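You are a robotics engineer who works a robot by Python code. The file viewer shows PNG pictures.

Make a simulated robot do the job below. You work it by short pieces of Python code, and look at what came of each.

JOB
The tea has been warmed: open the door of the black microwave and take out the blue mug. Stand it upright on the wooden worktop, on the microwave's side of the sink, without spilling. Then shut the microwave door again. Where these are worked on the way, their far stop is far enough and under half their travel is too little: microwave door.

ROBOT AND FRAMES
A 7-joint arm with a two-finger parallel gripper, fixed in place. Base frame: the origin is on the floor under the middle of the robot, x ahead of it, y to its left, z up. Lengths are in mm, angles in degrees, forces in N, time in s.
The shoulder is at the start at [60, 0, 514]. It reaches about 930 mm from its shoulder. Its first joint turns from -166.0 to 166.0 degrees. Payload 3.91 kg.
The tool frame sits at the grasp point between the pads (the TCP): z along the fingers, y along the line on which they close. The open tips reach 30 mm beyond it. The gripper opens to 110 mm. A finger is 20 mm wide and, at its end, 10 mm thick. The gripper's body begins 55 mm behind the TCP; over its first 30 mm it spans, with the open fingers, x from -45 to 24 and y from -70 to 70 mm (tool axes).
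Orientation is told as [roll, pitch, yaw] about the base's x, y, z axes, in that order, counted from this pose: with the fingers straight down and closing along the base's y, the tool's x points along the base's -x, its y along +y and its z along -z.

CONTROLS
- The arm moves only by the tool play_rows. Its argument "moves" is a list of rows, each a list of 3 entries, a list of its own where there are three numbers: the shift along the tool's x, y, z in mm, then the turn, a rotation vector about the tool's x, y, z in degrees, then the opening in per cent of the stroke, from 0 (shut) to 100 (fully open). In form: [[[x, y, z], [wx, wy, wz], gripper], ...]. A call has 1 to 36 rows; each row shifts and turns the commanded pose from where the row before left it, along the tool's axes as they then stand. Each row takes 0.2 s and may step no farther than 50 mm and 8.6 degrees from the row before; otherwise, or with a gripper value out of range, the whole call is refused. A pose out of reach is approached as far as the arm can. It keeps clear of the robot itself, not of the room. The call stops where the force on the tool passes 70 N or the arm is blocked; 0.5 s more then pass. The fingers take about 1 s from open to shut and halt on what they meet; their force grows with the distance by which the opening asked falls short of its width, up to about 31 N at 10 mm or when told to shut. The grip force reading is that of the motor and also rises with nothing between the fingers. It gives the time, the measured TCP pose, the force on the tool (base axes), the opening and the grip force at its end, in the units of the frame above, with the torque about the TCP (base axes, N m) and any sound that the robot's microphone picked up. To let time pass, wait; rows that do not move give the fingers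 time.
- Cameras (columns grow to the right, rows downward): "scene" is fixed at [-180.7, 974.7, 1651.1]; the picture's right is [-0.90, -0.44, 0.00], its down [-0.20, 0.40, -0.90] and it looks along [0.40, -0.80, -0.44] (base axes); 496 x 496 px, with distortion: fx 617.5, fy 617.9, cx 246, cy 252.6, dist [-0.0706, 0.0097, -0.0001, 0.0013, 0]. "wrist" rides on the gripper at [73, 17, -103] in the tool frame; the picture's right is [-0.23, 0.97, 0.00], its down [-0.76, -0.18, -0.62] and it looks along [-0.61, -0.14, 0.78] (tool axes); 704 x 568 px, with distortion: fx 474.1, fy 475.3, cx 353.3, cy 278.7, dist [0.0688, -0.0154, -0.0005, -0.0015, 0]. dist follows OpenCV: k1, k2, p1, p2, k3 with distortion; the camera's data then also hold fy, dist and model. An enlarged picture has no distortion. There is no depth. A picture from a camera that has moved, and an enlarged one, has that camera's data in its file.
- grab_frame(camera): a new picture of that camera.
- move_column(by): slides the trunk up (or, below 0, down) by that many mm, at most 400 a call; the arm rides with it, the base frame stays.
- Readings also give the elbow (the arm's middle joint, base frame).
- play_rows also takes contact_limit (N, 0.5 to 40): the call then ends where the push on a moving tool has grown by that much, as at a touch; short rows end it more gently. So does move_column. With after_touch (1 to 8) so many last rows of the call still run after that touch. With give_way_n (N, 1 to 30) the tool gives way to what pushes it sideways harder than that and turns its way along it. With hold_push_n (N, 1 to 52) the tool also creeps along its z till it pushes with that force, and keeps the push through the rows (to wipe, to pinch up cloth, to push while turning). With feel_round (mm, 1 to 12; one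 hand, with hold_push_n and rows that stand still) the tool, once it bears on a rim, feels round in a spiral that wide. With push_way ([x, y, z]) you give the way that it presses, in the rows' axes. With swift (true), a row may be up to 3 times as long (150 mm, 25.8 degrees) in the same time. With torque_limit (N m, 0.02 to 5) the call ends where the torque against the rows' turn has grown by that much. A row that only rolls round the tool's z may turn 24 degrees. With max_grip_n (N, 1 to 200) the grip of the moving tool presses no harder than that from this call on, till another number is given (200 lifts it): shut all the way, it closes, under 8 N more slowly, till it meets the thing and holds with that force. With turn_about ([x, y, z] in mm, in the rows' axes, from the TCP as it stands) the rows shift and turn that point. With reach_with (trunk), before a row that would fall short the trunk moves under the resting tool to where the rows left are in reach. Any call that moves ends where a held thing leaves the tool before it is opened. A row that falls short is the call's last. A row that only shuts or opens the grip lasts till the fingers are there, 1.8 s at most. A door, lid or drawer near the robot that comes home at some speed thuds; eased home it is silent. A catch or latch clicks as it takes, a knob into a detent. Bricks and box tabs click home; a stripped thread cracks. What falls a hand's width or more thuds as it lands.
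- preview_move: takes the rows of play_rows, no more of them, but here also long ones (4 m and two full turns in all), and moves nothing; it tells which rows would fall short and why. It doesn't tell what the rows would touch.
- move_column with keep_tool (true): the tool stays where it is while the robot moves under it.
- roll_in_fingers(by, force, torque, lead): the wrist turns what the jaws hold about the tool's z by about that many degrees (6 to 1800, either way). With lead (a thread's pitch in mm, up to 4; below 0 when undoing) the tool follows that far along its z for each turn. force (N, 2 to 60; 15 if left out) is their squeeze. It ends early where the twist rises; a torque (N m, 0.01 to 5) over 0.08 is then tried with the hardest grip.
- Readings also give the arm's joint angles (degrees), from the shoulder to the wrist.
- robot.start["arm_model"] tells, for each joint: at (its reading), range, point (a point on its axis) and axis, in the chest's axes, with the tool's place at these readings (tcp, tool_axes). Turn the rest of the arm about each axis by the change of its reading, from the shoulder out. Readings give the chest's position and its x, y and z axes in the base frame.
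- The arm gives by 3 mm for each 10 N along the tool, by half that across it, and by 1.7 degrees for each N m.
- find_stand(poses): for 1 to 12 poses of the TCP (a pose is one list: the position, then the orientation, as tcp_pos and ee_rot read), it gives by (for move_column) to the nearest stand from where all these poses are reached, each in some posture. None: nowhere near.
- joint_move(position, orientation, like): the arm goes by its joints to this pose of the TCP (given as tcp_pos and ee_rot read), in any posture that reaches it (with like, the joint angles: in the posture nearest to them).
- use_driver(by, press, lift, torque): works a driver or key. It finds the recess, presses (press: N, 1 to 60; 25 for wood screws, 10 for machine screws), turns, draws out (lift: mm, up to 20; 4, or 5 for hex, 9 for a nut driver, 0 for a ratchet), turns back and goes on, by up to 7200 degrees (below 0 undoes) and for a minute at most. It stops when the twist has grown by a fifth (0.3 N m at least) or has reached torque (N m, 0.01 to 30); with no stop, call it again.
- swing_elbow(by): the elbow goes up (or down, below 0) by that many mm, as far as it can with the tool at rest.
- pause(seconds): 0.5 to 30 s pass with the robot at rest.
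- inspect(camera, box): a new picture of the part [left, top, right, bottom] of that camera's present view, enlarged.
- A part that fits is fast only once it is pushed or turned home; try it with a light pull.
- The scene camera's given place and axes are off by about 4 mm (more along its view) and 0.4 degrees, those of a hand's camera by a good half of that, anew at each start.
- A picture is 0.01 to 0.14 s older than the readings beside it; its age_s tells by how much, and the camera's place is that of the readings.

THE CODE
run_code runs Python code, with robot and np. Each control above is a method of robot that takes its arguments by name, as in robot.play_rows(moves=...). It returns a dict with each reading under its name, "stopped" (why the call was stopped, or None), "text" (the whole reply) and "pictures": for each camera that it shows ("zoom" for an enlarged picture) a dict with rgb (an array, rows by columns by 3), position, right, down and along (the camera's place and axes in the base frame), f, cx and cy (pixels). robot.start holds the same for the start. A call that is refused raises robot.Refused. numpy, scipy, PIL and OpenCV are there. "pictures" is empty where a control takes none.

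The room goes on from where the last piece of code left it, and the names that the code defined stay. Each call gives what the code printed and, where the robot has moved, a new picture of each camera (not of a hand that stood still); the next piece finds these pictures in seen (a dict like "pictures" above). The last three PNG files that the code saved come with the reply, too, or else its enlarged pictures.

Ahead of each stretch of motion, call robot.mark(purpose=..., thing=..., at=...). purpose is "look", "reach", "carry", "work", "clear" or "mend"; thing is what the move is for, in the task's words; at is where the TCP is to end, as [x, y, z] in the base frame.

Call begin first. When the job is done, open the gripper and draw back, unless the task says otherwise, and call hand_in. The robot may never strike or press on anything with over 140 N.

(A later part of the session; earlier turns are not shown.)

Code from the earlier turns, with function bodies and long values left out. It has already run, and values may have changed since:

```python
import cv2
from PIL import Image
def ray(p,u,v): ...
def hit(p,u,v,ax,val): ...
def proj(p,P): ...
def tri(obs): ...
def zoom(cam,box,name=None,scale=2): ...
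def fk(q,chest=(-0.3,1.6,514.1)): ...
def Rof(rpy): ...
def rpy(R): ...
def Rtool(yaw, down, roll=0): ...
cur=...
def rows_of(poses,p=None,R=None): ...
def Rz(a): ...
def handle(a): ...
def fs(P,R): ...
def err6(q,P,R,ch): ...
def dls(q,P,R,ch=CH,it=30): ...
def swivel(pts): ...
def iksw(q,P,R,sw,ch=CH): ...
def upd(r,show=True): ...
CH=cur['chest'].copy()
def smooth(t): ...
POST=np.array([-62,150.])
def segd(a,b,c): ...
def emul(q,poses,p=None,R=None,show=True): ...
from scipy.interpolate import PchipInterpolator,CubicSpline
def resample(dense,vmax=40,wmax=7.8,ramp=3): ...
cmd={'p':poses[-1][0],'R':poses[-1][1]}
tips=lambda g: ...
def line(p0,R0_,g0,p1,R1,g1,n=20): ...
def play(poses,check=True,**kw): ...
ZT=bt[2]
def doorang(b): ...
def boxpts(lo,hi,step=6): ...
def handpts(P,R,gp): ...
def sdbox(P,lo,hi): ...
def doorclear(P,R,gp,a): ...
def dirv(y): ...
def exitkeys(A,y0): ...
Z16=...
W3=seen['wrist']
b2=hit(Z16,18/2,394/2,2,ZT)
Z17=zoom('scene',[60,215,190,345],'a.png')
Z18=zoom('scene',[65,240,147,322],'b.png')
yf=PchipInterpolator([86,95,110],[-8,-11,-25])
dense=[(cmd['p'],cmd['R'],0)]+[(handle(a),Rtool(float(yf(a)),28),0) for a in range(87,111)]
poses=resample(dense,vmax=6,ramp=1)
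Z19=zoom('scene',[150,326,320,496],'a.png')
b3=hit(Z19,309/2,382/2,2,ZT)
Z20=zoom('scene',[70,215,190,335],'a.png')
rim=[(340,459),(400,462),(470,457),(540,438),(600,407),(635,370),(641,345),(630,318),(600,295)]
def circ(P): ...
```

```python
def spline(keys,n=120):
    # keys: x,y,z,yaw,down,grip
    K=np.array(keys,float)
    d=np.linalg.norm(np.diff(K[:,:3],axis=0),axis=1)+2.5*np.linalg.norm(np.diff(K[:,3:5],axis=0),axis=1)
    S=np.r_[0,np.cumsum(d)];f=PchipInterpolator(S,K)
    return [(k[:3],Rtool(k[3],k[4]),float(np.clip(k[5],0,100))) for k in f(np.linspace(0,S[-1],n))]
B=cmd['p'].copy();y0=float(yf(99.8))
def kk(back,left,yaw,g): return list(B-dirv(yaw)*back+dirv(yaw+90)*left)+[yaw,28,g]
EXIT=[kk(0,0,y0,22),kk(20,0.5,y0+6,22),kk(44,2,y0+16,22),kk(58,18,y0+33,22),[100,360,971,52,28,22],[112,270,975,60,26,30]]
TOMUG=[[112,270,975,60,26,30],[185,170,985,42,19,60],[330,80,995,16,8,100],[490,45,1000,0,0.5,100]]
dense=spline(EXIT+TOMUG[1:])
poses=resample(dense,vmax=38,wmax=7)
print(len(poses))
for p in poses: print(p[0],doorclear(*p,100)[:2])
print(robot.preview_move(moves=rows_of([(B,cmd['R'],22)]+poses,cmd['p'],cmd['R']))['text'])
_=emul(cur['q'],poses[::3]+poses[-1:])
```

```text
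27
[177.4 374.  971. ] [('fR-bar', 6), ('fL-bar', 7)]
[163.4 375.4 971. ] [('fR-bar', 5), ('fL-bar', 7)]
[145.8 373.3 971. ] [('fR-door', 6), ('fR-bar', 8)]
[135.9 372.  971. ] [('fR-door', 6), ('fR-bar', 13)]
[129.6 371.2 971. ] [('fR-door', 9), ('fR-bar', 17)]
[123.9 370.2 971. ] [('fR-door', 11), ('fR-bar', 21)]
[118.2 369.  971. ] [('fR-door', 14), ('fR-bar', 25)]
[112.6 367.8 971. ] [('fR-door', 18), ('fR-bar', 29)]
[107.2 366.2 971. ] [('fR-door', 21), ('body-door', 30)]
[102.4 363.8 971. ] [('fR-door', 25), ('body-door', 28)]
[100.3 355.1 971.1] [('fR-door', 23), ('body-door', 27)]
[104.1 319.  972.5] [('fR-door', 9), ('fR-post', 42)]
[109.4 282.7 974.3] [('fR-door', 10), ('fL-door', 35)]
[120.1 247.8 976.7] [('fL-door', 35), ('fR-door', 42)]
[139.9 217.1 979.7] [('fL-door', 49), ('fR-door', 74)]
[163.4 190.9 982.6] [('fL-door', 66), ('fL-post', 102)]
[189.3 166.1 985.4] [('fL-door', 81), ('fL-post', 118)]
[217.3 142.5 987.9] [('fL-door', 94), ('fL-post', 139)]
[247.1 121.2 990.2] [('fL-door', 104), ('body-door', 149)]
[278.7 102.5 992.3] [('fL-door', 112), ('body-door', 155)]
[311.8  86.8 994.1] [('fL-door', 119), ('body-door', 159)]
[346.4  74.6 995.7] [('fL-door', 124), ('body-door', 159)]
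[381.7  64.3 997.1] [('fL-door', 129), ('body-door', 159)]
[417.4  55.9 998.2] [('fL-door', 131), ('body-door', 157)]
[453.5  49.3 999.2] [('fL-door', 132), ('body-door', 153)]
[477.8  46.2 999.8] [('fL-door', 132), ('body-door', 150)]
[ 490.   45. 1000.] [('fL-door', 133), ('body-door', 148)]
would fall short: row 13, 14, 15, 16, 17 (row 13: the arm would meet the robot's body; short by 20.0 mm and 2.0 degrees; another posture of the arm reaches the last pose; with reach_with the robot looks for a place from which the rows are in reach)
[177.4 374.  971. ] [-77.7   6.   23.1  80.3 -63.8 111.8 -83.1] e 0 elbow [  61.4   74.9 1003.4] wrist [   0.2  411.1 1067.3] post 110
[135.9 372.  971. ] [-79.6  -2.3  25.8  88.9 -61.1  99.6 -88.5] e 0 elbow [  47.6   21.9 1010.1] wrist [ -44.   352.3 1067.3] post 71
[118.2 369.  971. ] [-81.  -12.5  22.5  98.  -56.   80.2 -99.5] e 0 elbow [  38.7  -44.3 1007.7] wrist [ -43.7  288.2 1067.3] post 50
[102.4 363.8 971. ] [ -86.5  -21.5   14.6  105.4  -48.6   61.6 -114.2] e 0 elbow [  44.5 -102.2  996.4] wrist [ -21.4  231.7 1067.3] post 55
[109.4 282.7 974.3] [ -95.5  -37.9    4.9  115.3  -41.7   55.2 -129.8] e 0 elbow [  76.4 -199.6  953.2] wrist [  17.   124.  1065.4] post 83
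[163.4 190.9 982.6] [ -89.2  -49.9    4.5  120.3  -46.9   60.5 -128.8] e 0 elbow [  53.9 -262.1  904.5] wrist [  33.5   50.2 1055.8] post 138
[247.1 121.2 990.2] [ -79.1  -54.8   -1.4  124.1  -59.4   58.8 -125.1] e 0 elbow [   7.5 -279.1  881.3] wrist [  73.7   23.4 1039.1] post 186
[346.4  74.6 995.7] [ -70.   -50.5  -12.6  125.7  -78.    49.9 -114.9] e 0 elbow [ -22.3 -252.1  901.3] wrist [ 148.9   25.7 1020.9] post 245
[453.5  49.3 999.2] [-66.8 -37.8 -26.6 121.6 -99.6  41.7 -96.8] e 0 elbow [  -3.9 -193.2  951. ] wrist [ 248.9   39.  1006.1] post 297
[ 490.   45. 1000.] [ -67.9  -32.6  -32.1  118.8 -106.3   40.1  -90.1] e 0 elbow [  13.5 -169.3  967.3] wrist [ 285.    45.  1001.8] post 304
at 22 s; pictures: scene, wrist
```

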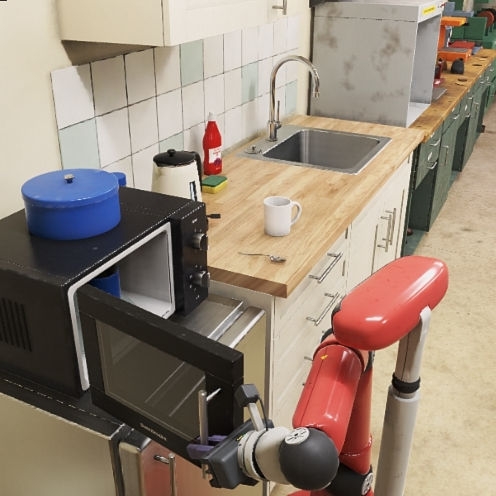

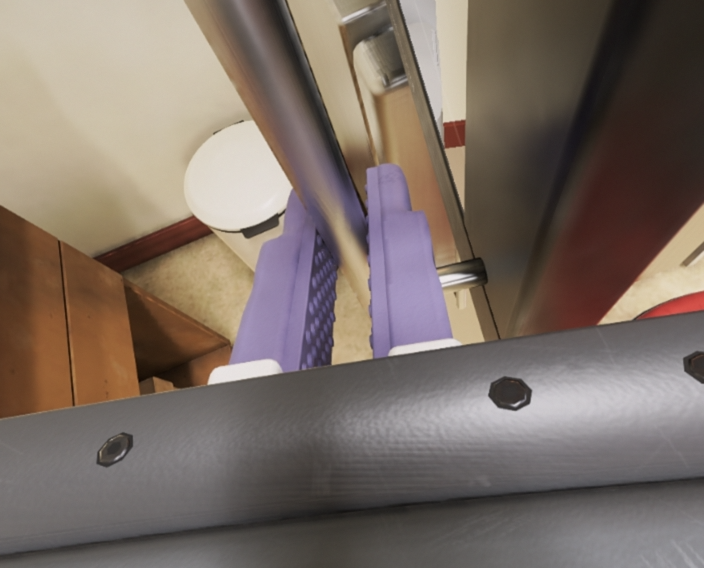

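```python
EXIT=[kk(0,0,y0,22),kk(22,0.5,y0+5,22),kk(48,4,y0+14,22),kk(58,26,y0+33,22),[107,382,971,48,28,22],[93,345,971,66,28,22],[105,265,975,65,26,28]]
TOMUG=[[185,165,985,43,19,60],[330,80,995,16,8,100],[490,45,1000,0,0.5,100]]
dense=spline(EXIT+TOMUG)
poses=resample(dense,vmax=38,wmax=7)
print(len(poses))
for p in poses[:18]: print(p[0],round(np.linalg.norm((p[0]-p[1][:,2]*205)[:2]-POST)),doorclear(*p,100)[:2])
print(robot.preview_move(moves=rows_of([(B,cmd['R'],22)]+poses,cmd['p'],cmd['R']))['text'])
```

```text
29
[174.6 374.7 971. ] 268 [('fR-bar', 5), ('fL-bar', 7)]
[157.1 376.1 971. ] 252 [('fR-bar', 5), ('fL-bar', 7)]
[138.1 376.2 971. ] 228 [('fR-door', 9), ('fR-bar', 12)]
[130.5 376.6 971. ] 207 [('fR-door', 13), ('fR-bar', 17)]
[125.7 377.3 971. ] 187 [('fR-door', 16), ('fR-bar', 20)]
[121.5 378.  971. ] 167 [('fR-door', 19), ('fR-bar', 21)]
[117.7 379.  971. ] 149 [('fR-door', 22), ('fR-bar', 24)]
[114.4 380.2 971. ] 133 [('fR-door', 26), ('body-door', 27)]
[111.2 381.3 971. ] 120 [('body-door', 22), ('fR-door', 30)]
[107.5 382.  971. ] 110 [('body-door', 17), ('fR-door', 33)]
[102.8 378.5 971. ] 101 [('body-door', 14), ('fR-door', 34)]
[ 97.4 367.7 971. ] 93 [('body-door', 12), ('fR-door', 32)]
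[ 93.1 341.  971. ] 85 [('fR-door', 27), ('body-door', 30)]
[ 97.2 304.4 972.6] 85 [('fR-door', 16), ('fL-door', 52)]
[104.2 268.2 974.8] 101 [('fR-door', 23), ('fL-door', 42)]
[118.5 234.5 977.5] 123 [('fL-door', 48), ('fR-door', 54)]
[139.7 206.8 980.3] 138 [('fL-door', 60), ('fR-door', 83)]
[161.6 185.3 982.7] 147 [('fL-door', 72), ('fR-door', 107)]
every row is in reach
at 22 s; pictures: scene, wrist
```

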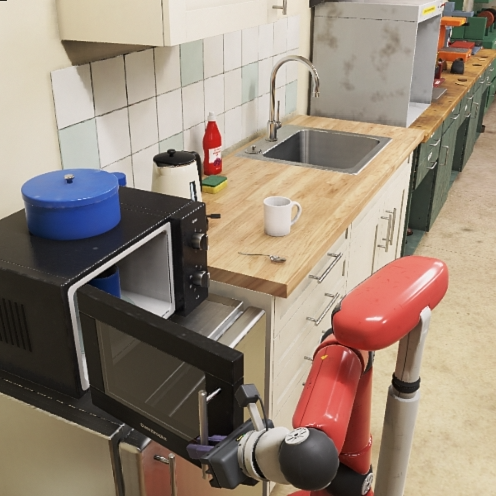

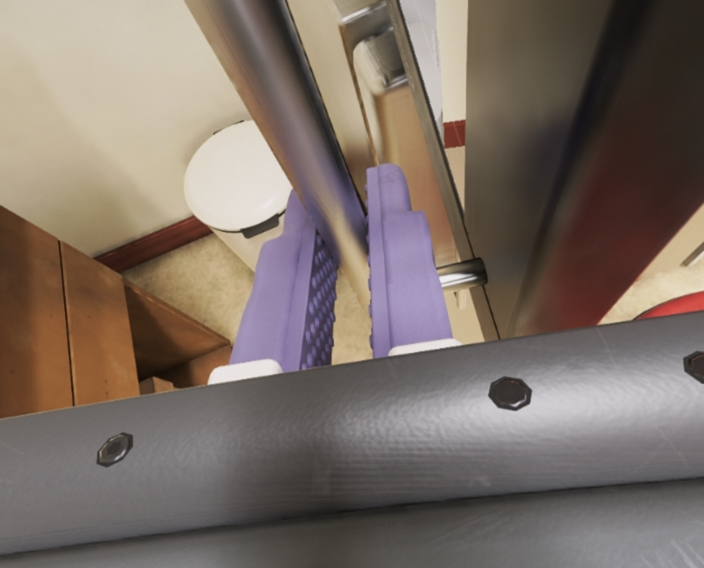

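```python
robot.mark(purpose='clear',thing='microwave door',at=poses[2][0].tolist())
r=play([(B,cmd['R'],22)]+poses[:3])
if r and not r['stopped']:
    robot.mark(purpose='reach',thing='blue mug',at=poses[-1][0].tolist())
    r=play(poses[3:])
Z22=zoom('scene',[150,326,320,496])
Z23=zoom('scene',[60,190,260,390],'a.png')
```

```text
time: 24.1
tcp_pos: [135.3, 375.1, 971.0]
ee_rot: [0.1, 62.2, 179.5]
contact_force: [1.2, -0.5, 0.6]
moment: [-0.01, -0.01, 0.02]
finger_gap: 24.1
grasp_force: 0.1
joint angles: [-80.1, 1.5, 26.4, 85.0, -62.7, 106.8, -85.1]
elbow: [50.0, 47.7, 1007.5]
joints allow a turn about the tool's z of: [250.0, -80.0]
trunk travel left (down, up): [-190.0, 0.0]
chest position: [-0.5, 2.2, 635.4]
chest axes: [[1.0, 0.0, 0.0006], [0.0, 1.0, -0.0026], [-0.0006, 0.0026, 1.0]]
cmd [138.1 376.2 971. ]
time: 31.6
tcp_pos: [487.3, 45.2, 999.5]
ee_rot: [-7.2, 89.3, 172.9]
contact_force: [-0.4, -0.3, 0.9]
moment: [0.02, -0.01, 0.02]
finger_gap: 108.7
grasp_force: 0.0
joint angles: [-106.4, -52.4, -38.9, 118.9, -115.6, 72.5, -105.0]
elbow: [157.7, -262.0, 889.0]
joints allow a turn about the tool's z of: [310.0, -80.0]
trunk travel left (down, up): [-190.0, 0.0]
chest position: [0.8, -0.5, 635.0]
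chest axes: [[1.0, 0.0, -0.0011], [0.0, 1.0, 0.0], [0.0011, 0.0, 1.0]]
cmd [ 490.   45. 1000.]
at 32 s; pictures: scene, wrist, a.png
```

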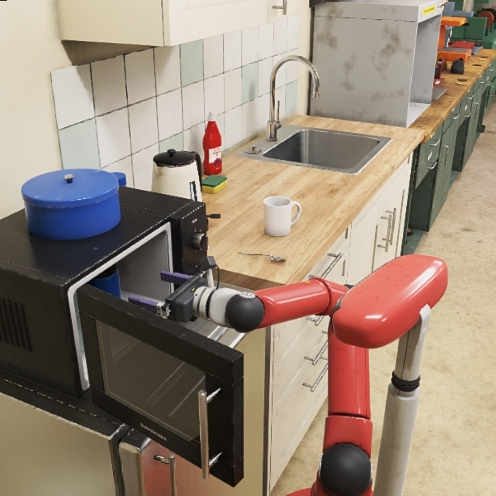

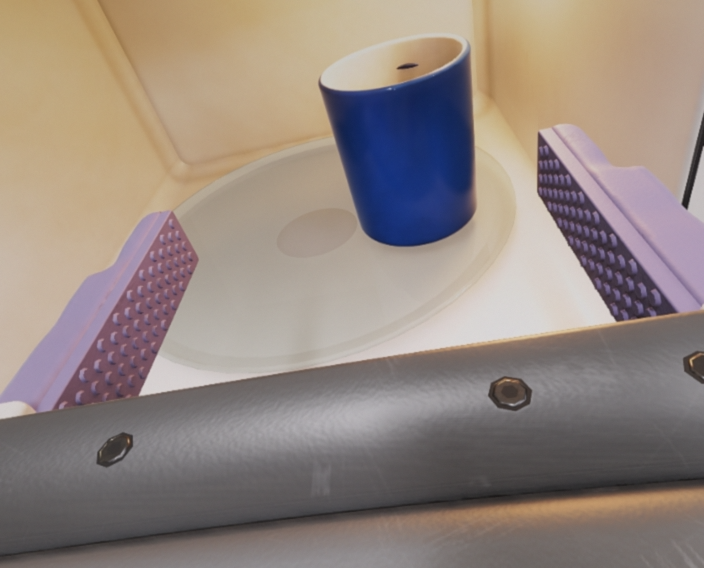

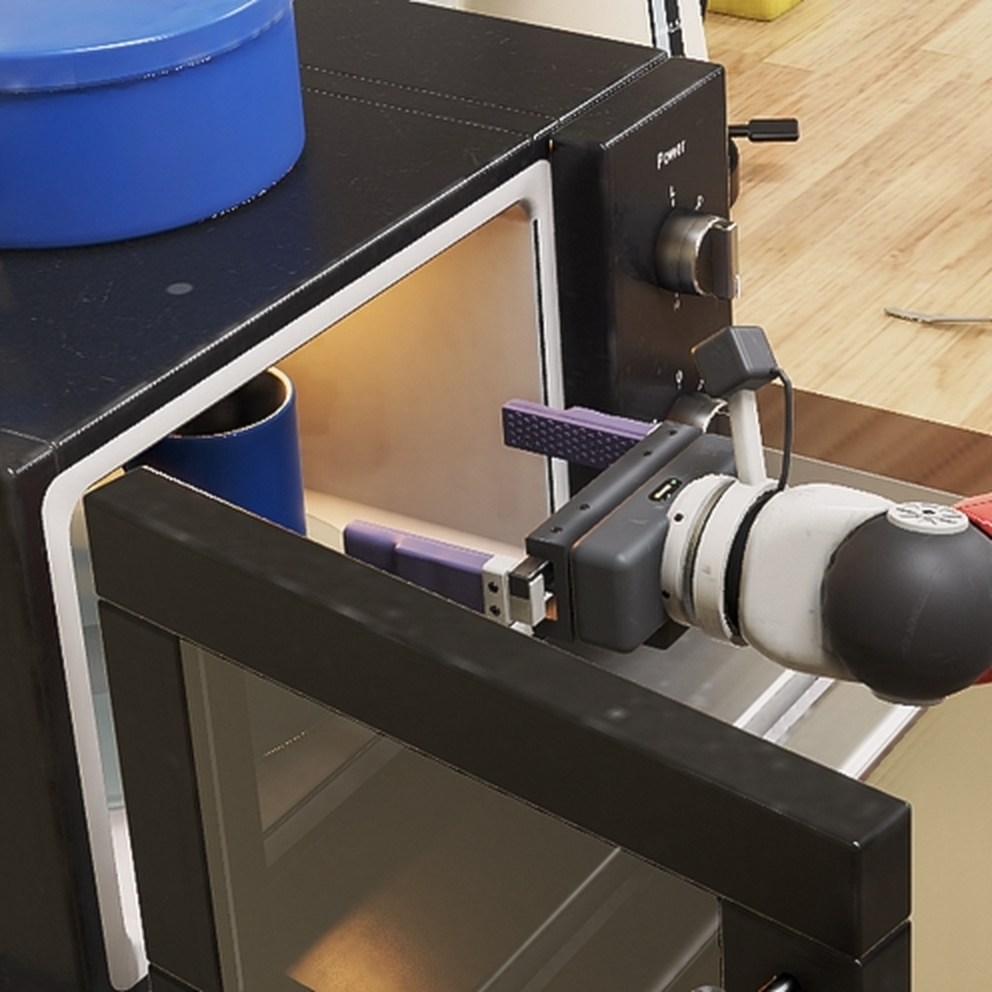

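```python
W5=seen['wrist']
ZW=zoom('wrist',[260,15,560,257],'a.png')
Z24=zoom('scene',[70,250,152,332],'b.png')
Z25=zoom('scene',[170,160,330,320],'c.png')
print(ZW['rgb'].shape)
r=upd(robot.grab_frame(camera='wrist'),False) if False else None
print(ZW['position'],W5['position'])
```

```text
(570, 704, 3)
[ 386.2   27.9 1074.5] [ 386.2   27.9 1074.5]
at 32 s; pictures: a.png, b.png, c.png
```

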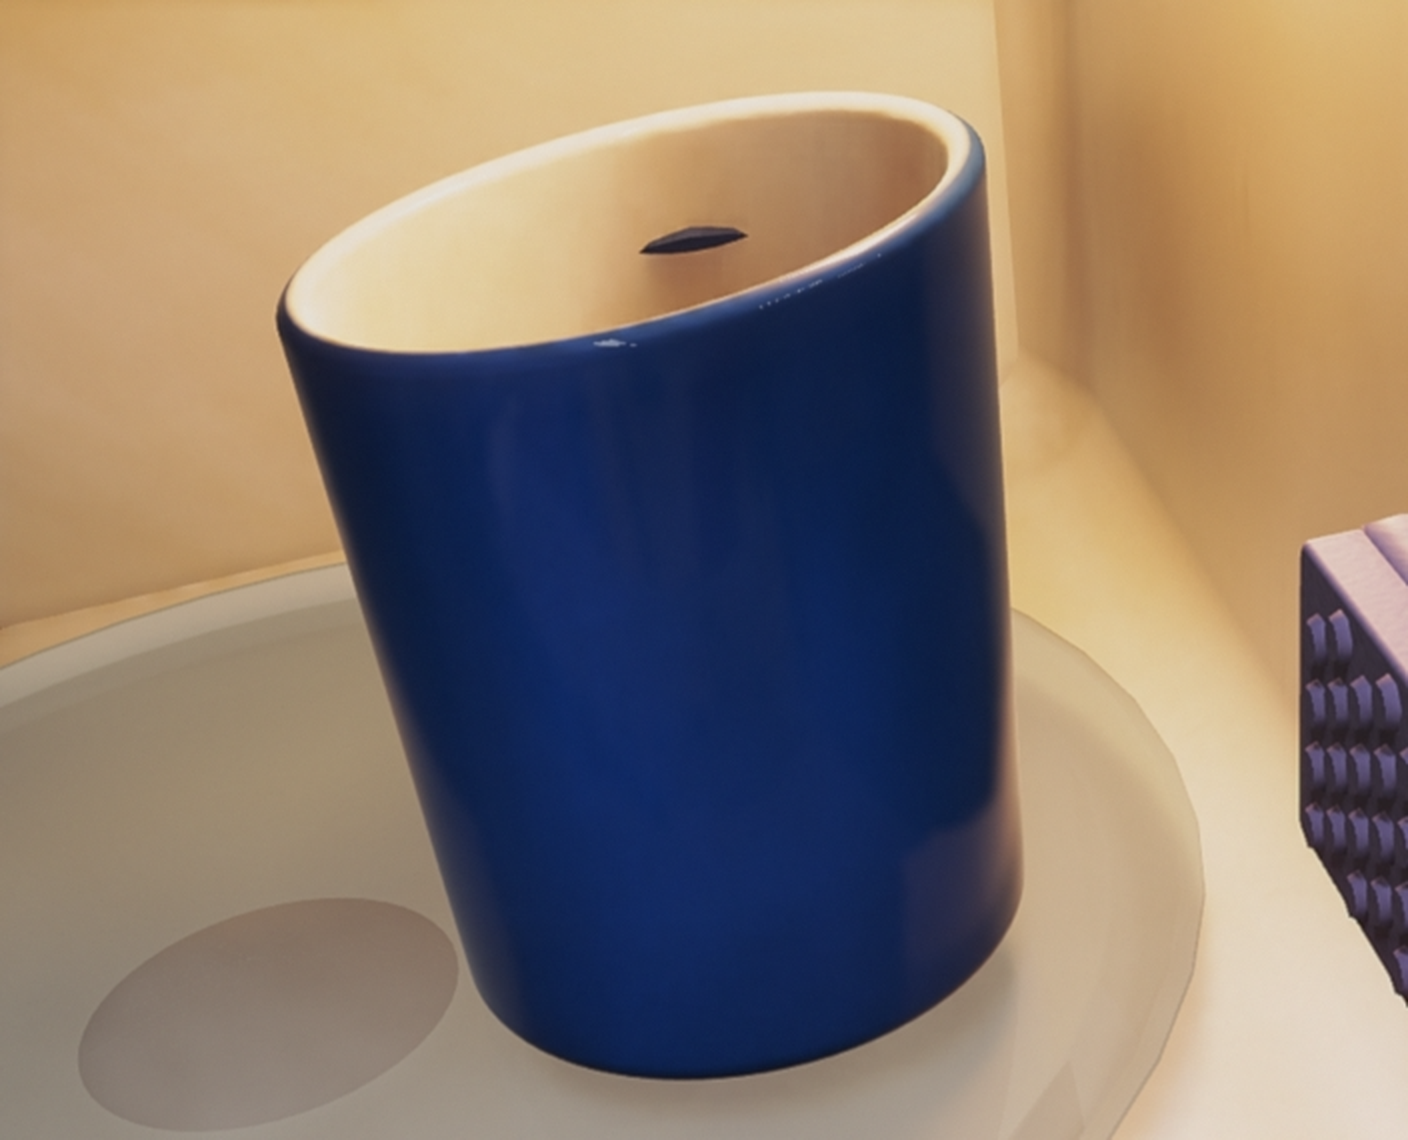

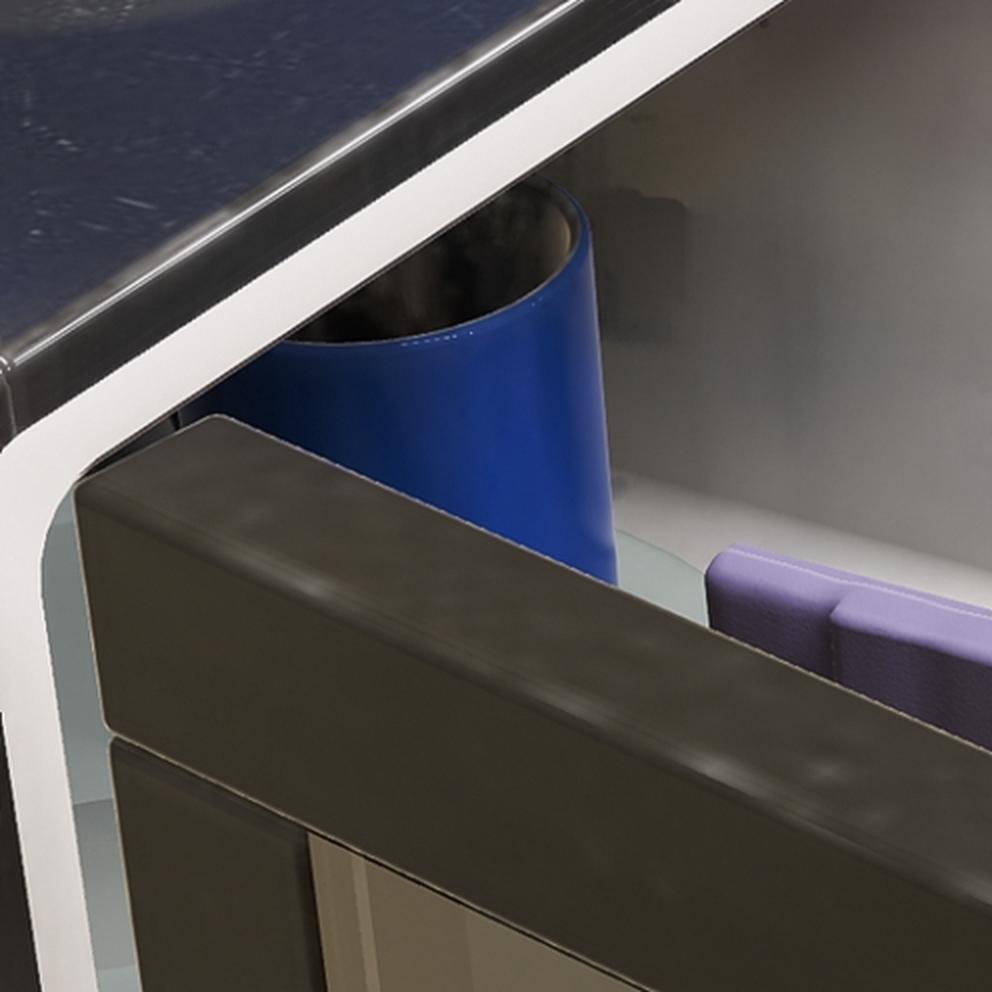

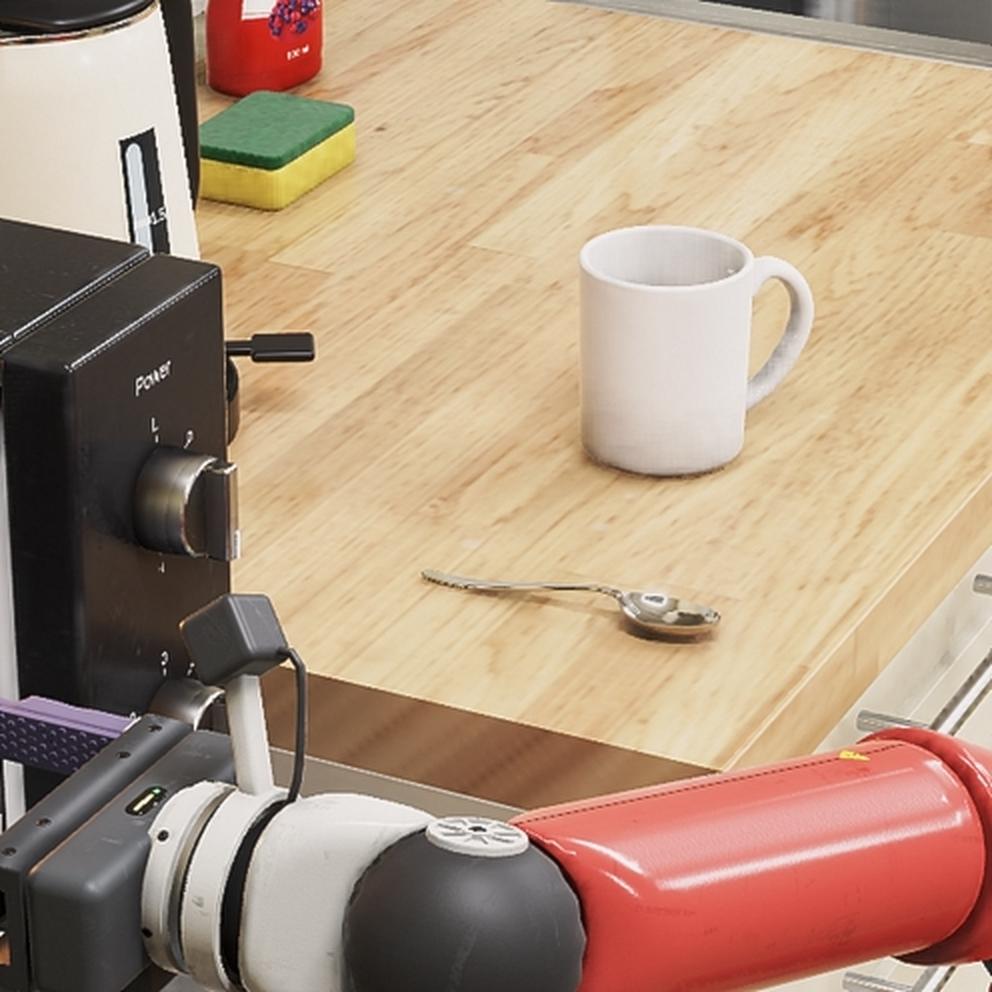

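```python
rimW=[(287,305),(310,333),(360,348),(430,353),(520,346),(620,327),(720,298),(820,262),(900,222),(950,180),(968,140),(945,110),(880,94),(800,95),(700,107),(600,129),(500,160),(400,203),(320,255)]
for z in (1000,1005,1010,1015,1020): print(z,circ([hit(Z18,u/2,v/2,2,z) for u,v in rim]),circ([hit(ZW,u/2,v/2,2,z) for u,v in rimW]))
baseW=[(520,1040),(560,1060),(620,1074),(700,1079),(780,1068),(860,1043),(930,1008),(980,968)]
for z in (900,905,910,915,920):
    P=np.array([hit(ZW,u/2,v/2,2,z) for u,v in baseW]);print(z,circ(P),P[:,0].min())
for uv in [(283,345),(345,560),(460,940),(988,200),(1008,580),(1022,860)]:
    o,d=ray(ZW,uv[0]/2,uv[1]/2);print(uv,np.degrees(np.arctan2(d[1],d[0])))
print('floor lip',hit(Z20,790/2,808/2,0,522))
# worktop: side panel meets fridge
for X in (345,350):
    a=hit(Z16,205/2,72/2,0,X);print('carcass top',a)
    print('worktop corner',hit(Z16,258/2,18/2,1,a[1]),hit(Z16,258/2,81/2,1,a[1]))
print('fridge right corner',hit(Z16,162/2,142/2,0,352))
```

```text
1000 (array([659.2,  15. ]), np.float64(38.49776902807896)) (array([657.9,  23.8]), np.float64(38.89886939878704))
1005 (array([652.7,  22.4]), np.float64(38.20213265096377)) (array([639.7,  24.1]), np.float64(36.288207023023844))
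1010 (array([646.3,  29.7]), np.float64(37.90649627384433)) (array([621.4,  24.4]), np.float64(33.67754464728133))
1015 (array([639.8,  37.1]), np.float64(37.610859896725955)) (array([603.2,  24.7]), np.float64(31.066882271452286))
1020 (array([633.4,  44.5]), np.float64(37.31522351961413)) (array([585. ,  24.9]), np.float64(28.456219895685756))
900 (array([666.1,  24.1]), np.float64(38.961643185425864)) 627.0693744811816
905 (array([658. ,  24.2]), np.float64(37.845263724522724)) 620.1676732066492
910 (array([650. ,  24.3]), np.float64(36.728884263611505)) 613.2659719321168
915 (array([642. ,  24.4]), np.float64(35.61250480271189)) 606.3642706575844
920 (array([634. ,  24.5]), np.float64(34.49612534181825)) 599.4625693830519
(283, 345) 7.833158060651889
(345, 560) 7.735463544942228
(460, 940) 7.374385911551112
(988, 200) -9.404704639942054
(1008, 580) -9.20070993821126
(1022, 860) -8.998141794376801
floor lip [522.  -31.1 898. ]
carcass top [ 345. -256.  872.]
worktop corner [ 314.5 -256.   913.8] [ 313.2 -256.   874.5]
carcass top [ 350.  -267.7  864.6]
worktop corner [ 319.2 -267.7  906.7] [ 317.9 -267.7  867.1]
fridge right corner [ 352.  -214.8  847.4]
at 32 s; pictures: none, as the robot has not moved
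```

```python
print('wall',[hit(ZW,u/2,v/2,2,897) for u,v in [(1100,400),(1200,560),(1290,720)]],hit(W5,686,200,0,522),hit(W5,702,125,0,522))
tt=[(160,355),(200,368),(260,373),(330,365),(400,340),(470,290),(505,240),(515,200),(500,165),(330,137),(260,157),(200,190)]
for z in (907,912): print('turntable',circ([hit(W5,u,v,2,z) for u,v in tt]),hit(ZW,268/2,1014/2,2,z))
# camera cube overlay
im=np.ascontiguousarray(cv2.resize(Z23['rgb'],None,fx=4,fy=4,interpolation=cv2.INTER_CUBIC))
cc=[W5['position']+W5['right']*a*13+W5['down']*b*13-W5['along']*c for a in(-1,1) for b in(-1,1) for c in(0,26)]
for u,v in proj(Z23,cc)*4: cv2.circle(im,(int(u),int(v)),4,(255,0,0),-1)
for u,v in proj(Z23,[cur['pm']+cur['Rm']@np.array(p) for p in [(-48,-28,-55),(-48,-28,-115),(24,-63,-55),(24,63,-55),(-24,-63,-103),(10,-54,30),(10,54,30),(-10,54,30),(-52,0,-205),(0,0,-205)]])*4: cv2.circle(im,(int(u),int(v)),4,(0,255,0),-1)
Image.fromarray(im[550:1500,650:]).save('a.png');print(np.array(cc)[:,2].max()-cur['pm'][2])
ROOM={'worktop':([318,-1900,865],[960,-266,908]),'cab':([320,-1900,0],[960,-266,866]),'fridge':([351,-216,0],[960,320,852]),'panel':([458,-178,872],[860,-48,1123])}
def armclear(q):
    pts=fk(q,CH)[2];t=np.linspace(0,1,25)[:,None]
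    L={'upper':(pts[2]+(pts[3]-pts[2])*t,60),'elbow':(pts[3]+(pts[4]-pts[3])*t,55),'fore':(pts[4]+(pts[5]-pts[4])*t,55)}
    o=[(k+'-'+n,round(float(sdbox(P,*b).min()-r))) for k,(P,r) in L.items() for n,b in ROOM.items()]
    return sorted(o,key=lambda x:x[1])[:2]
path=[([560,48,972],Rtool(-14,5),90),([651,25,964],Rtool(-14,6),90),([520,50,976],Rtool(-14,6),0),([410,10,1000],Rtool(-20,6),0),([350,-130,1020],Rtool(-35,6),0),([430,-300,1020],Rtool(-38,6),0),([580,-385,1000],Rtool(-38,6),0),([580,-385,964],Rtool(-38,6),0)]
print('swivel now',swivel(fk(cur['q'],CH)[2]))
for sw in (None,55,35):
    q=cur['q'] if sw is None else iksw(cur['q'],cur['pm'],cur['Rm'],sw,CH)[0]
    print(sw,fk(q,CH)[2][3])
    for qq,p in zip(emul(q,path,show=False),path): print(p[0],qq,fk(qq,CH)[2][3],armclear(qq))
print(robot.preview_move(moves=rows_of(path,cmd['p'],cmd['R']))['text'])
```

```text
wall [array([831.2, -64.4, 897. ]), array([753. , -63.5, 897. ]), array([694.3, -61.5, 897. ])] [522.  -57.5 974. ] [522.  -56.8 999. ]
turntable (array([673.5,  97.1]), np.float64(136.8507446140053)) [653.1  91.8 907. ]
turntable (array([664.9,  95. ]), np.float64(132.765647759879)) [645.2  89.8 912. ]
103.75600000000009
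swivel now 84.9664560126493
None [ 162.1 -260.6  886.3]
[560, 48, 972] [-115.1  -41.5  -56.8  110.  -117.6   77.5  -96.2] [ 187.9 -197.3  928.6] [('fore-fridge', 78), ('upper-worktop', 89)]
[651, 25, 964] [-124.7  -43.5  -71.3   97.7 -121.8   68.8 -100. ] [ 232.  -184.3  914.3] [('fore-panel', 21), ('elbow-fridge', 54)]
[520, 50, 976] [-110.3  -41.3  -49.2  113.7 -113.1   80.8  -96.5] [ 166.6 -204.6  932. ] [('fore-fridge', 93), ('upper-worktop', 105)]
[410, 10, 1000] [ -99.2  -45.4  -28.3  120.3 -105.    95.6 -100.4] [ 117.2 -237.3  921. ] [('upper-worktop', 143), ('elbow-worktop', 145)]
[350, -130, 1020] [ -86.   -55.7  -20.3  120.3 -107.1  103.5 -111.9] [  53.6 -289.4  874.9] [('fore-worktop', 174), ('elbow-worktop', 175)]
[430, -300, 1020] [ -86.2  -66.5  -35.4  107.1 -121.    86.1 -127.6] [  60.7 -331.8  812.1] [('fore-worktop', 81), ('fore-cab', 107)]
[580, -385, 1000] [-101.8  -67.3  -52.3   83.6 -131.7   70.  -133.2] [ 158.6 -323.2  800.5] [('fore-worktop', -31), ('fore-cab', 3)]
[580, -385, 964] [ -99.9  -70.8  -53.7   89.6 -134.6   70.1 -129.7] [ 150.3 -335.7  778.9] [('fore-worktop', -52), ('fore-cab', -18)]
55 [  41.1 -200.5  952.4]
[560, 48, 972] [ -81.9  -18.6  -49.2  110.  -103.8   49.8  -84.6] [ 75.4 -99.4 997.2] [('fore-fridge', 83), ('fore-panel', 119)]
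[651, 25, 964] [-79.6   7.3 -75.3  97.7 -92.9  17.5 -77.6] [ 107.    49.6 1004.8] [('fore-panel', 67), ('fore-fridge', 78)]
[520, 50, 976] [ -83.5  -25.8  -42.3  113.7 -102.4   59.2  -89.2] [  70.4 -140.   983.8] [('fore-fridge', 93), ('fore-panel', 145)]
[410, 10, 1000] [-76.4 -38.1 -22.2 120.3 -96.2  77.9 -97.1] [  26.5 -201.4  950.7] [('fore-fridge', 160), ('fore-panel', 217)]
[350, -130, 1020] [ -66.4  -50.   -19.3  120.3  -97.9   86.1 -108.1] [ -33.6 -246.9  902.5] [('fore-fridge', 198), ('fore-panel', 222)]
[430, -300, 1020] [ -71.4  -56.   -41.9  107.1 -110.6   69.9 -119.6] [  -9.5 -287.4  867.2] [('fore-worktop', 105), ('fore-panel', 134)]
[580, -385, 1000] [ -93.4  -55.1  -65.3   83.6 -120.1   57.6 -123.3] [ 112.9 -295.6  861.4] [('fore-worktop', 7), ('fore-panel', 35)]
[580, -385, 964] [ -91.6  -57.7  -66.5   89.6 -124.3   57.6 -118.2] [ 103.9 -307.3  847.4] [('fore-worktop', -18), ('fore-cab', 22)]
35 [ -20.  -125.4  980.1]
[560, 48, 972] [-50.3 -11.9 -26.8 110.  -99.   38.8 -81.5] [  45.3  -45.2 1007.9] [('fore-fridge', 83), ('fore-panel', 119)]
[651, 25, 964] [-45.3   2.8 -36.   97.7 -96.3  23.1 -78.9] [ 110.7   18.8 1007.1] [('fore-panel', 67), ('fore-fridge', 78)]
[520, 50, 976] [-52.5 -18.1 -23.4 113.7 -95.6  44.7 -86.3] [  21.7  -75.5 1001.2] [('fore-fridge', 93), ('fore-panel', 145)]
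[410, 10, 1000] [-51.1 -33.5 -11.8 120.3 -88.2  61.4 -96.4] [ -43.9 -141.8  967.1] [('fore-fridge', 160), ('fore-panel', 217)]
[350, -130, 1020] [ -44.1  -44.8  -15.4  120.3  -88.9   67.8 -107. ] [-103.3 -172.8  925.9] [('fore-fridge', 198), ('fore-panel', 222)]
[430, -300, 1020] [ -52.   -41.8  -45.7  107.1  -99.3   48.9 -113.1] [ -59.5 -198.   931.2] [('fore-worktop', 114), ('fore-panel', 134)]
[580, -385, 1000] [ -86.3  -36.4  -83.9   83.6 -105.1   38.2 -112.5] [  84.  -220.9  938.3] [('fore-panel', 35), ('fore-worktop', 42)]
[580, -385, 964] [ -84.6  -37.5  -84.7   89.6 -112.8   37.8 -103.8] [  77.  -227.9  933.6] [('fore-worktop', 17), ('fore-panel', 35)]
every row is in reach
at 32 s; pictures: scene, wrist, a.png
```

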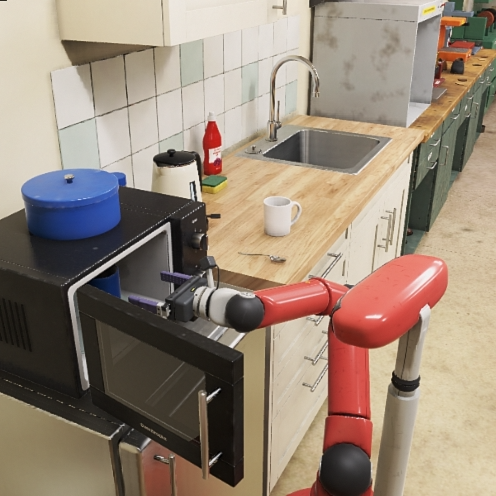

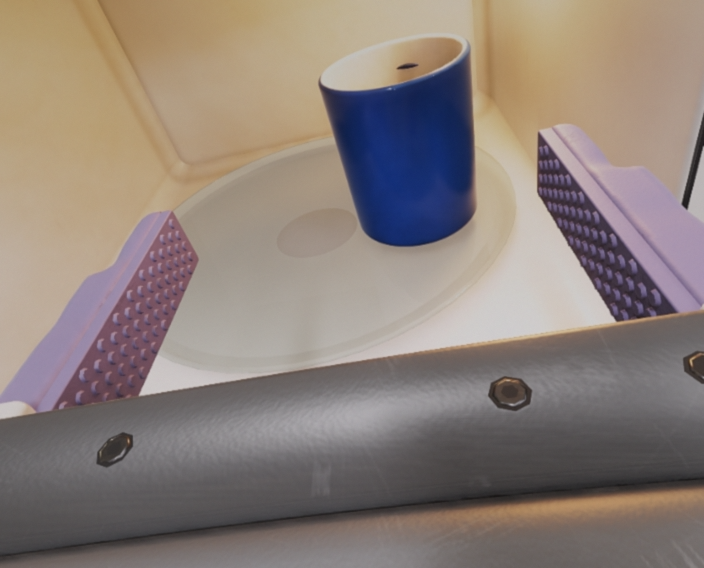

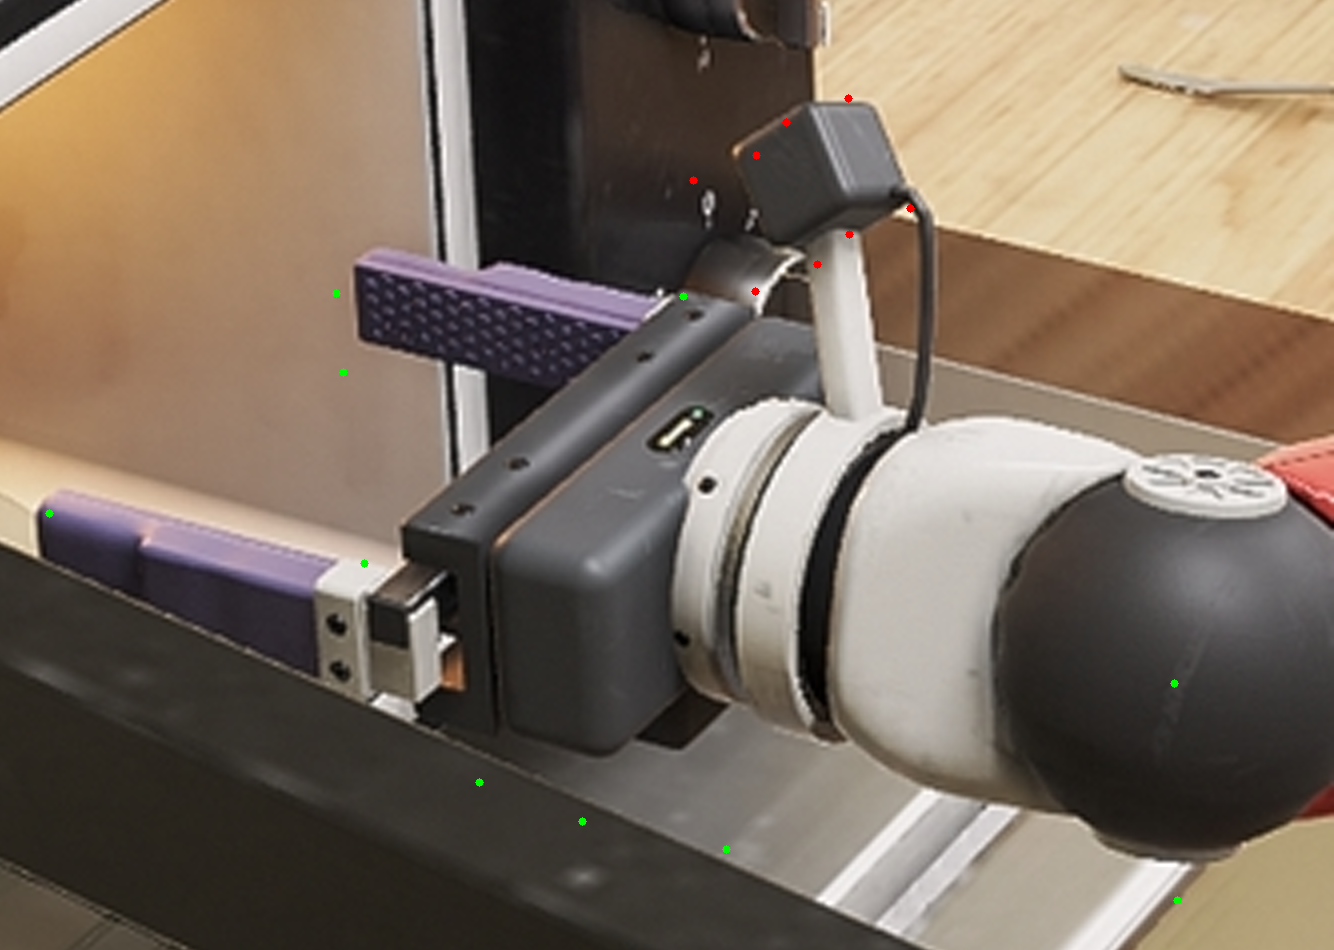

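```python
MUG=np.array([655,24.5,961.]);RG=Rtool(-6,7)
PM=MUG-dirv(-6)*85+[0,0,6]
robot.mark(purpose='reach',thing='blue mug',at=PM.tolist())
r=upd(robot.swing_elbow(by=100))
if not r['stopped'] and r['elbow'][2]>950:
    poses=resample(spline([list(cmd['p'])+[0,0.5,100],[530,38,975,-4,5,98],list(PM)+[-6,7,96]]),vmax=22)
    r=play(poses)
Z26=zoom('scene',[70,215,210,355],'a.png')
```

```text
time: 33.6
tcp_pos: [486.8, 46.2, 1000.9]
ee_rot: [-7.5, 89.4, 172.7]
contact_force: [-0.3, -0.1, -1.0]
moment: [0.0, -0.03, -0.01]
finger_gap: 108.7
grasp_force: 0.1
joint angles: [-49.4, -28.2, -22.9, 118.9, -103.9, 29.5, -85.8]
elbow: [-27.1, -116.9, 979.6]
trunk travel left (down, up): [-190.0, 0.0]
chest position: [0.7, 1.1, 635.1]
chest axes: [[1.0, 0.0, 0.0001], [0.0, 1.0, -0.0011], [-0.0001, 0.0011, 1.0]]
time: 36.0
tcp_pos: [566.4, 33.0, 968.9]
ee_rot: [-0.5, 83.2, 173.9]
contact_force: [0.2, -0.2, -0.2]
moment: [0.02, 0.0, 0.01]
finger_gap: 105.2
grasp_force: 0.1
joint angles: [-47.5, -14.2, -30.2, 110.7, -99.1, 24.6, -84.7]
elbow: [30.0, -55.4, 1008.1]
joints allow a turn about the tool's z of: [260.0, -80.0]
trunk travel left (down, up): [-190.0, 0.0]
chest position: [1.2, 1.0, 635.1]
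chest axes: [[1.0, 0.0, -0.0007], [0.0, 1.0, -0.0009], [0.0007, 0.0009, 1.0]]
cmd [570.5  33.4 967. ]
at 36 s; pictures: scene, wrist, a.png
```

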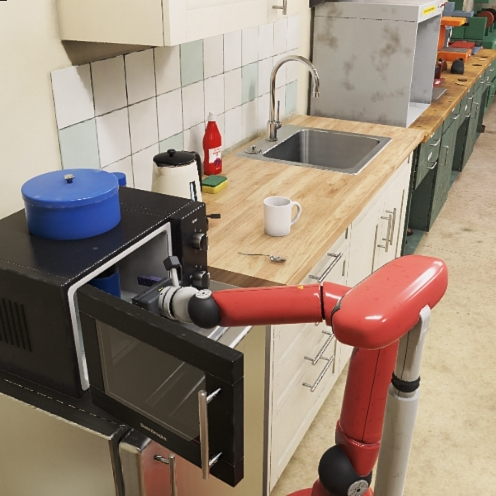

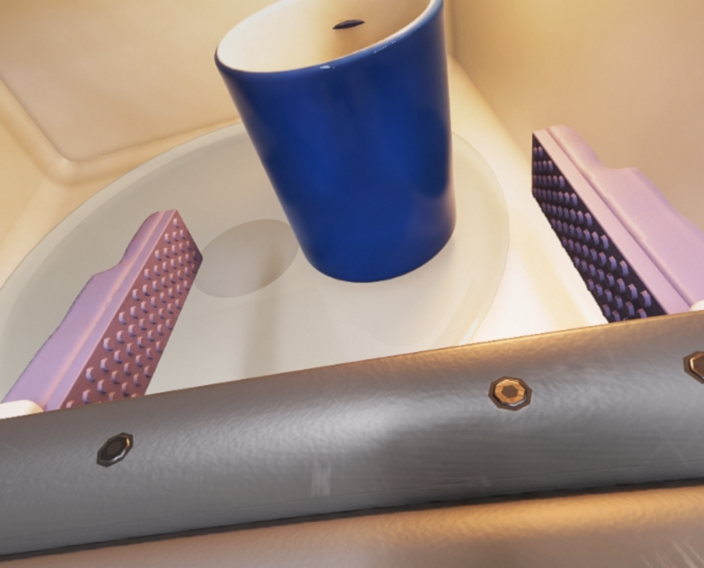

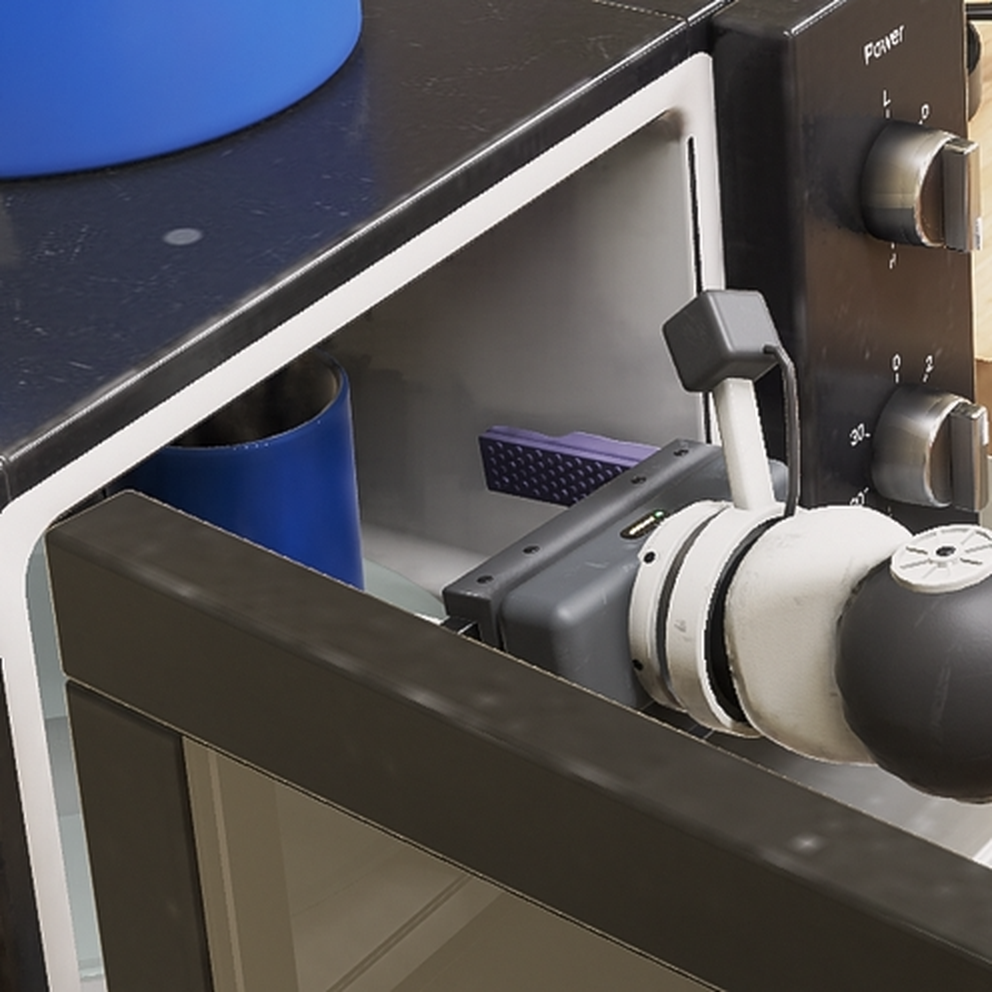

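```python
W6=seen['wrist']
print('mark',tri([(ZW,694/2,240/2),(W6,348,24)]),'hub',tri([(ZW,268/2,1014/2),(W6,246,258)]))
rim6=[(218,55),(228,66),(250,71),(280,71),(320,64),(360,51),(395,34),(420,14),(245,20),(270,4)]
base6=[(320,270),(340,279),(365,282),(395,278),(420,266),(440,250)]
for z in (996,1000,1004): print(z,circ([hit(W6,u,v,2,z) for u,v in rim6]),circ([hit(ZW,u/2,v/2,2,z) for u,v in rimW]))
for z in (900,905,910): print(z,circ([hit(W6,u,v,2,z) for u,v in base6]),circ([hit(ZW,u/2,v/2,2,z) for u,v in baseW]))
for uv in [(220,75),(245,128),(298,242),(444,15),(452,130),(456,215)]:
    o,d=ray(W6,*uv);print(uv,np.degrees(np.arctan2(d[1],d[0])))
print(W6['position'])
# scene camera correction from the finger tip
T=cur['pm']+cur['Rm']@np.array([0,52.6,30]);o,d=ray(Z26,483/2,463/2);SC=(T-o)-d*((T-o)@d);print('scene shift',SC)
def cor(p): q=dict(p);q['position']=np.array(p['position'])+SC;return q
print('ceiling',hit(cor(Z17),600/2,245/2,0,522),'cam top',hit(cor(Z26),757/2,291/2,0,W6['position'][0]-13),hit(cor(Z26),702/2,292/2,0,W6['position'][0]-12))
print('spoon',hit(cor(Z25),422/2,578/2,2,905),hit(cor(Z25),720/2,620/2,2,908),'white mug',hit(cor(Z25),663/2,441/2,2,900),'corner',hit(cor(Z16),258/2,18/2,2,900),'switch',hit(cor(Z25),314/2,346/2,2,935))
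```

```text
mark (array([652.5,  16.9, 996.8]), [0.5518899619926122, 0.5518899619926118]) hub (array([662.6,  94.2, 901.2]), [0.17224388413621672, 0.17224388413613767])
996 (array([669.6,  25.5]), np.float64(41.69490340315955)) (array([672.5,  23.6]), np.float64(40.98739929938885))
1000 (array([655.6,  25.5]), np.float64(38.74305183467518)) (array([657.9,  23.8]), np.float64(38.89886939878704))
1004 (array([641.6,  25.5]), np.float64(35.79120026618226)) (array([643.3,  24.1]), np.float64(36.81033949818212))
900 (array([660.5,  24.8]), np.float64(37.15893759196398)) (array([666.1,  24.1]), np.float64(38.961643185425864))
905 (array([654.4,  24.9]), np.float64(35.9406117692877)) (array([658. ,  24.2]), np.float64(37.845263724522724))
910 (array([648.2,  24.9]), np.float64(34.72228594659597)) (array([650. ,  24.3]), np.float64(36.728884263611505))
(220, 75) 12.769877026557829
(245, 128) 12.557269425460982
(298, 242) 12.005324563746955
(444, 15) -12.828810942917885
(452, 130) -12.670716318036574
(456, 215) -12.172724629455962
[ 472.2   25.3 1052.5]
scene shift [ 1.4  4.2 -4.6]
ceiling [ 522.    55.8 1098.9] cam top [ 459.2   10.7 1071.9] [ 460.2   38.1 1083.6]
spoon [ 503.8 -358.8  905. ] [ 368.5 -373.5  908. ] white mug [ 472.1 -549.9  900. ] corner [ 322.1 -267.1  900. ] switch [ 636.4 -506.   935. ]
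at 36 s; pictures: none, as the robot has not moved
```

```python
cmd['p']=cur['pm'].copy()
MUG=np.array([654,25.2,961.])
robot.mark(purpose='reach',thing='blue mug',at=MUG.tolist())
poses=resample(line(cmd['p'],RG,96,MUG,RG,96),vmax=18)+[(MUG,RG,0)]
r=play(poses,max_grip_n=200)
Z27=zoom('scene',[70,215,210,355],'a.png')
```

```text
time: 38.8
tcp_pos: [655.3, 25.9, 960.6]
ee_rot: [-0.4, 83.0, 173.8]
contact_force: [-0.5, -1.9, 0.3]
moment: [0.03, -0.02, -0.01]
finger_gap: 78.2
grasp_force: 31.0
joint angles: [-43.2, 1.6, -37.4, 98.7, -104.0, 11.6, -73.2]
elbow: [105.2, 9.8, 1005.9]
joints allow a turn about the tool's z of: [240.0, -100.0]
trunk travel left (down, up): [-190.0, 0.0]
chest position: [0.7, 0.9, 634.3]
chest axes: [[1.0, -0.0001, -0.0016], [0.0001, 1.0, -0.0011], [0.0016, 0.0011, 1.0]]
cmd [654.   25.2 961. ]
at 39 s; pictures: scene, wrist, a.png
```

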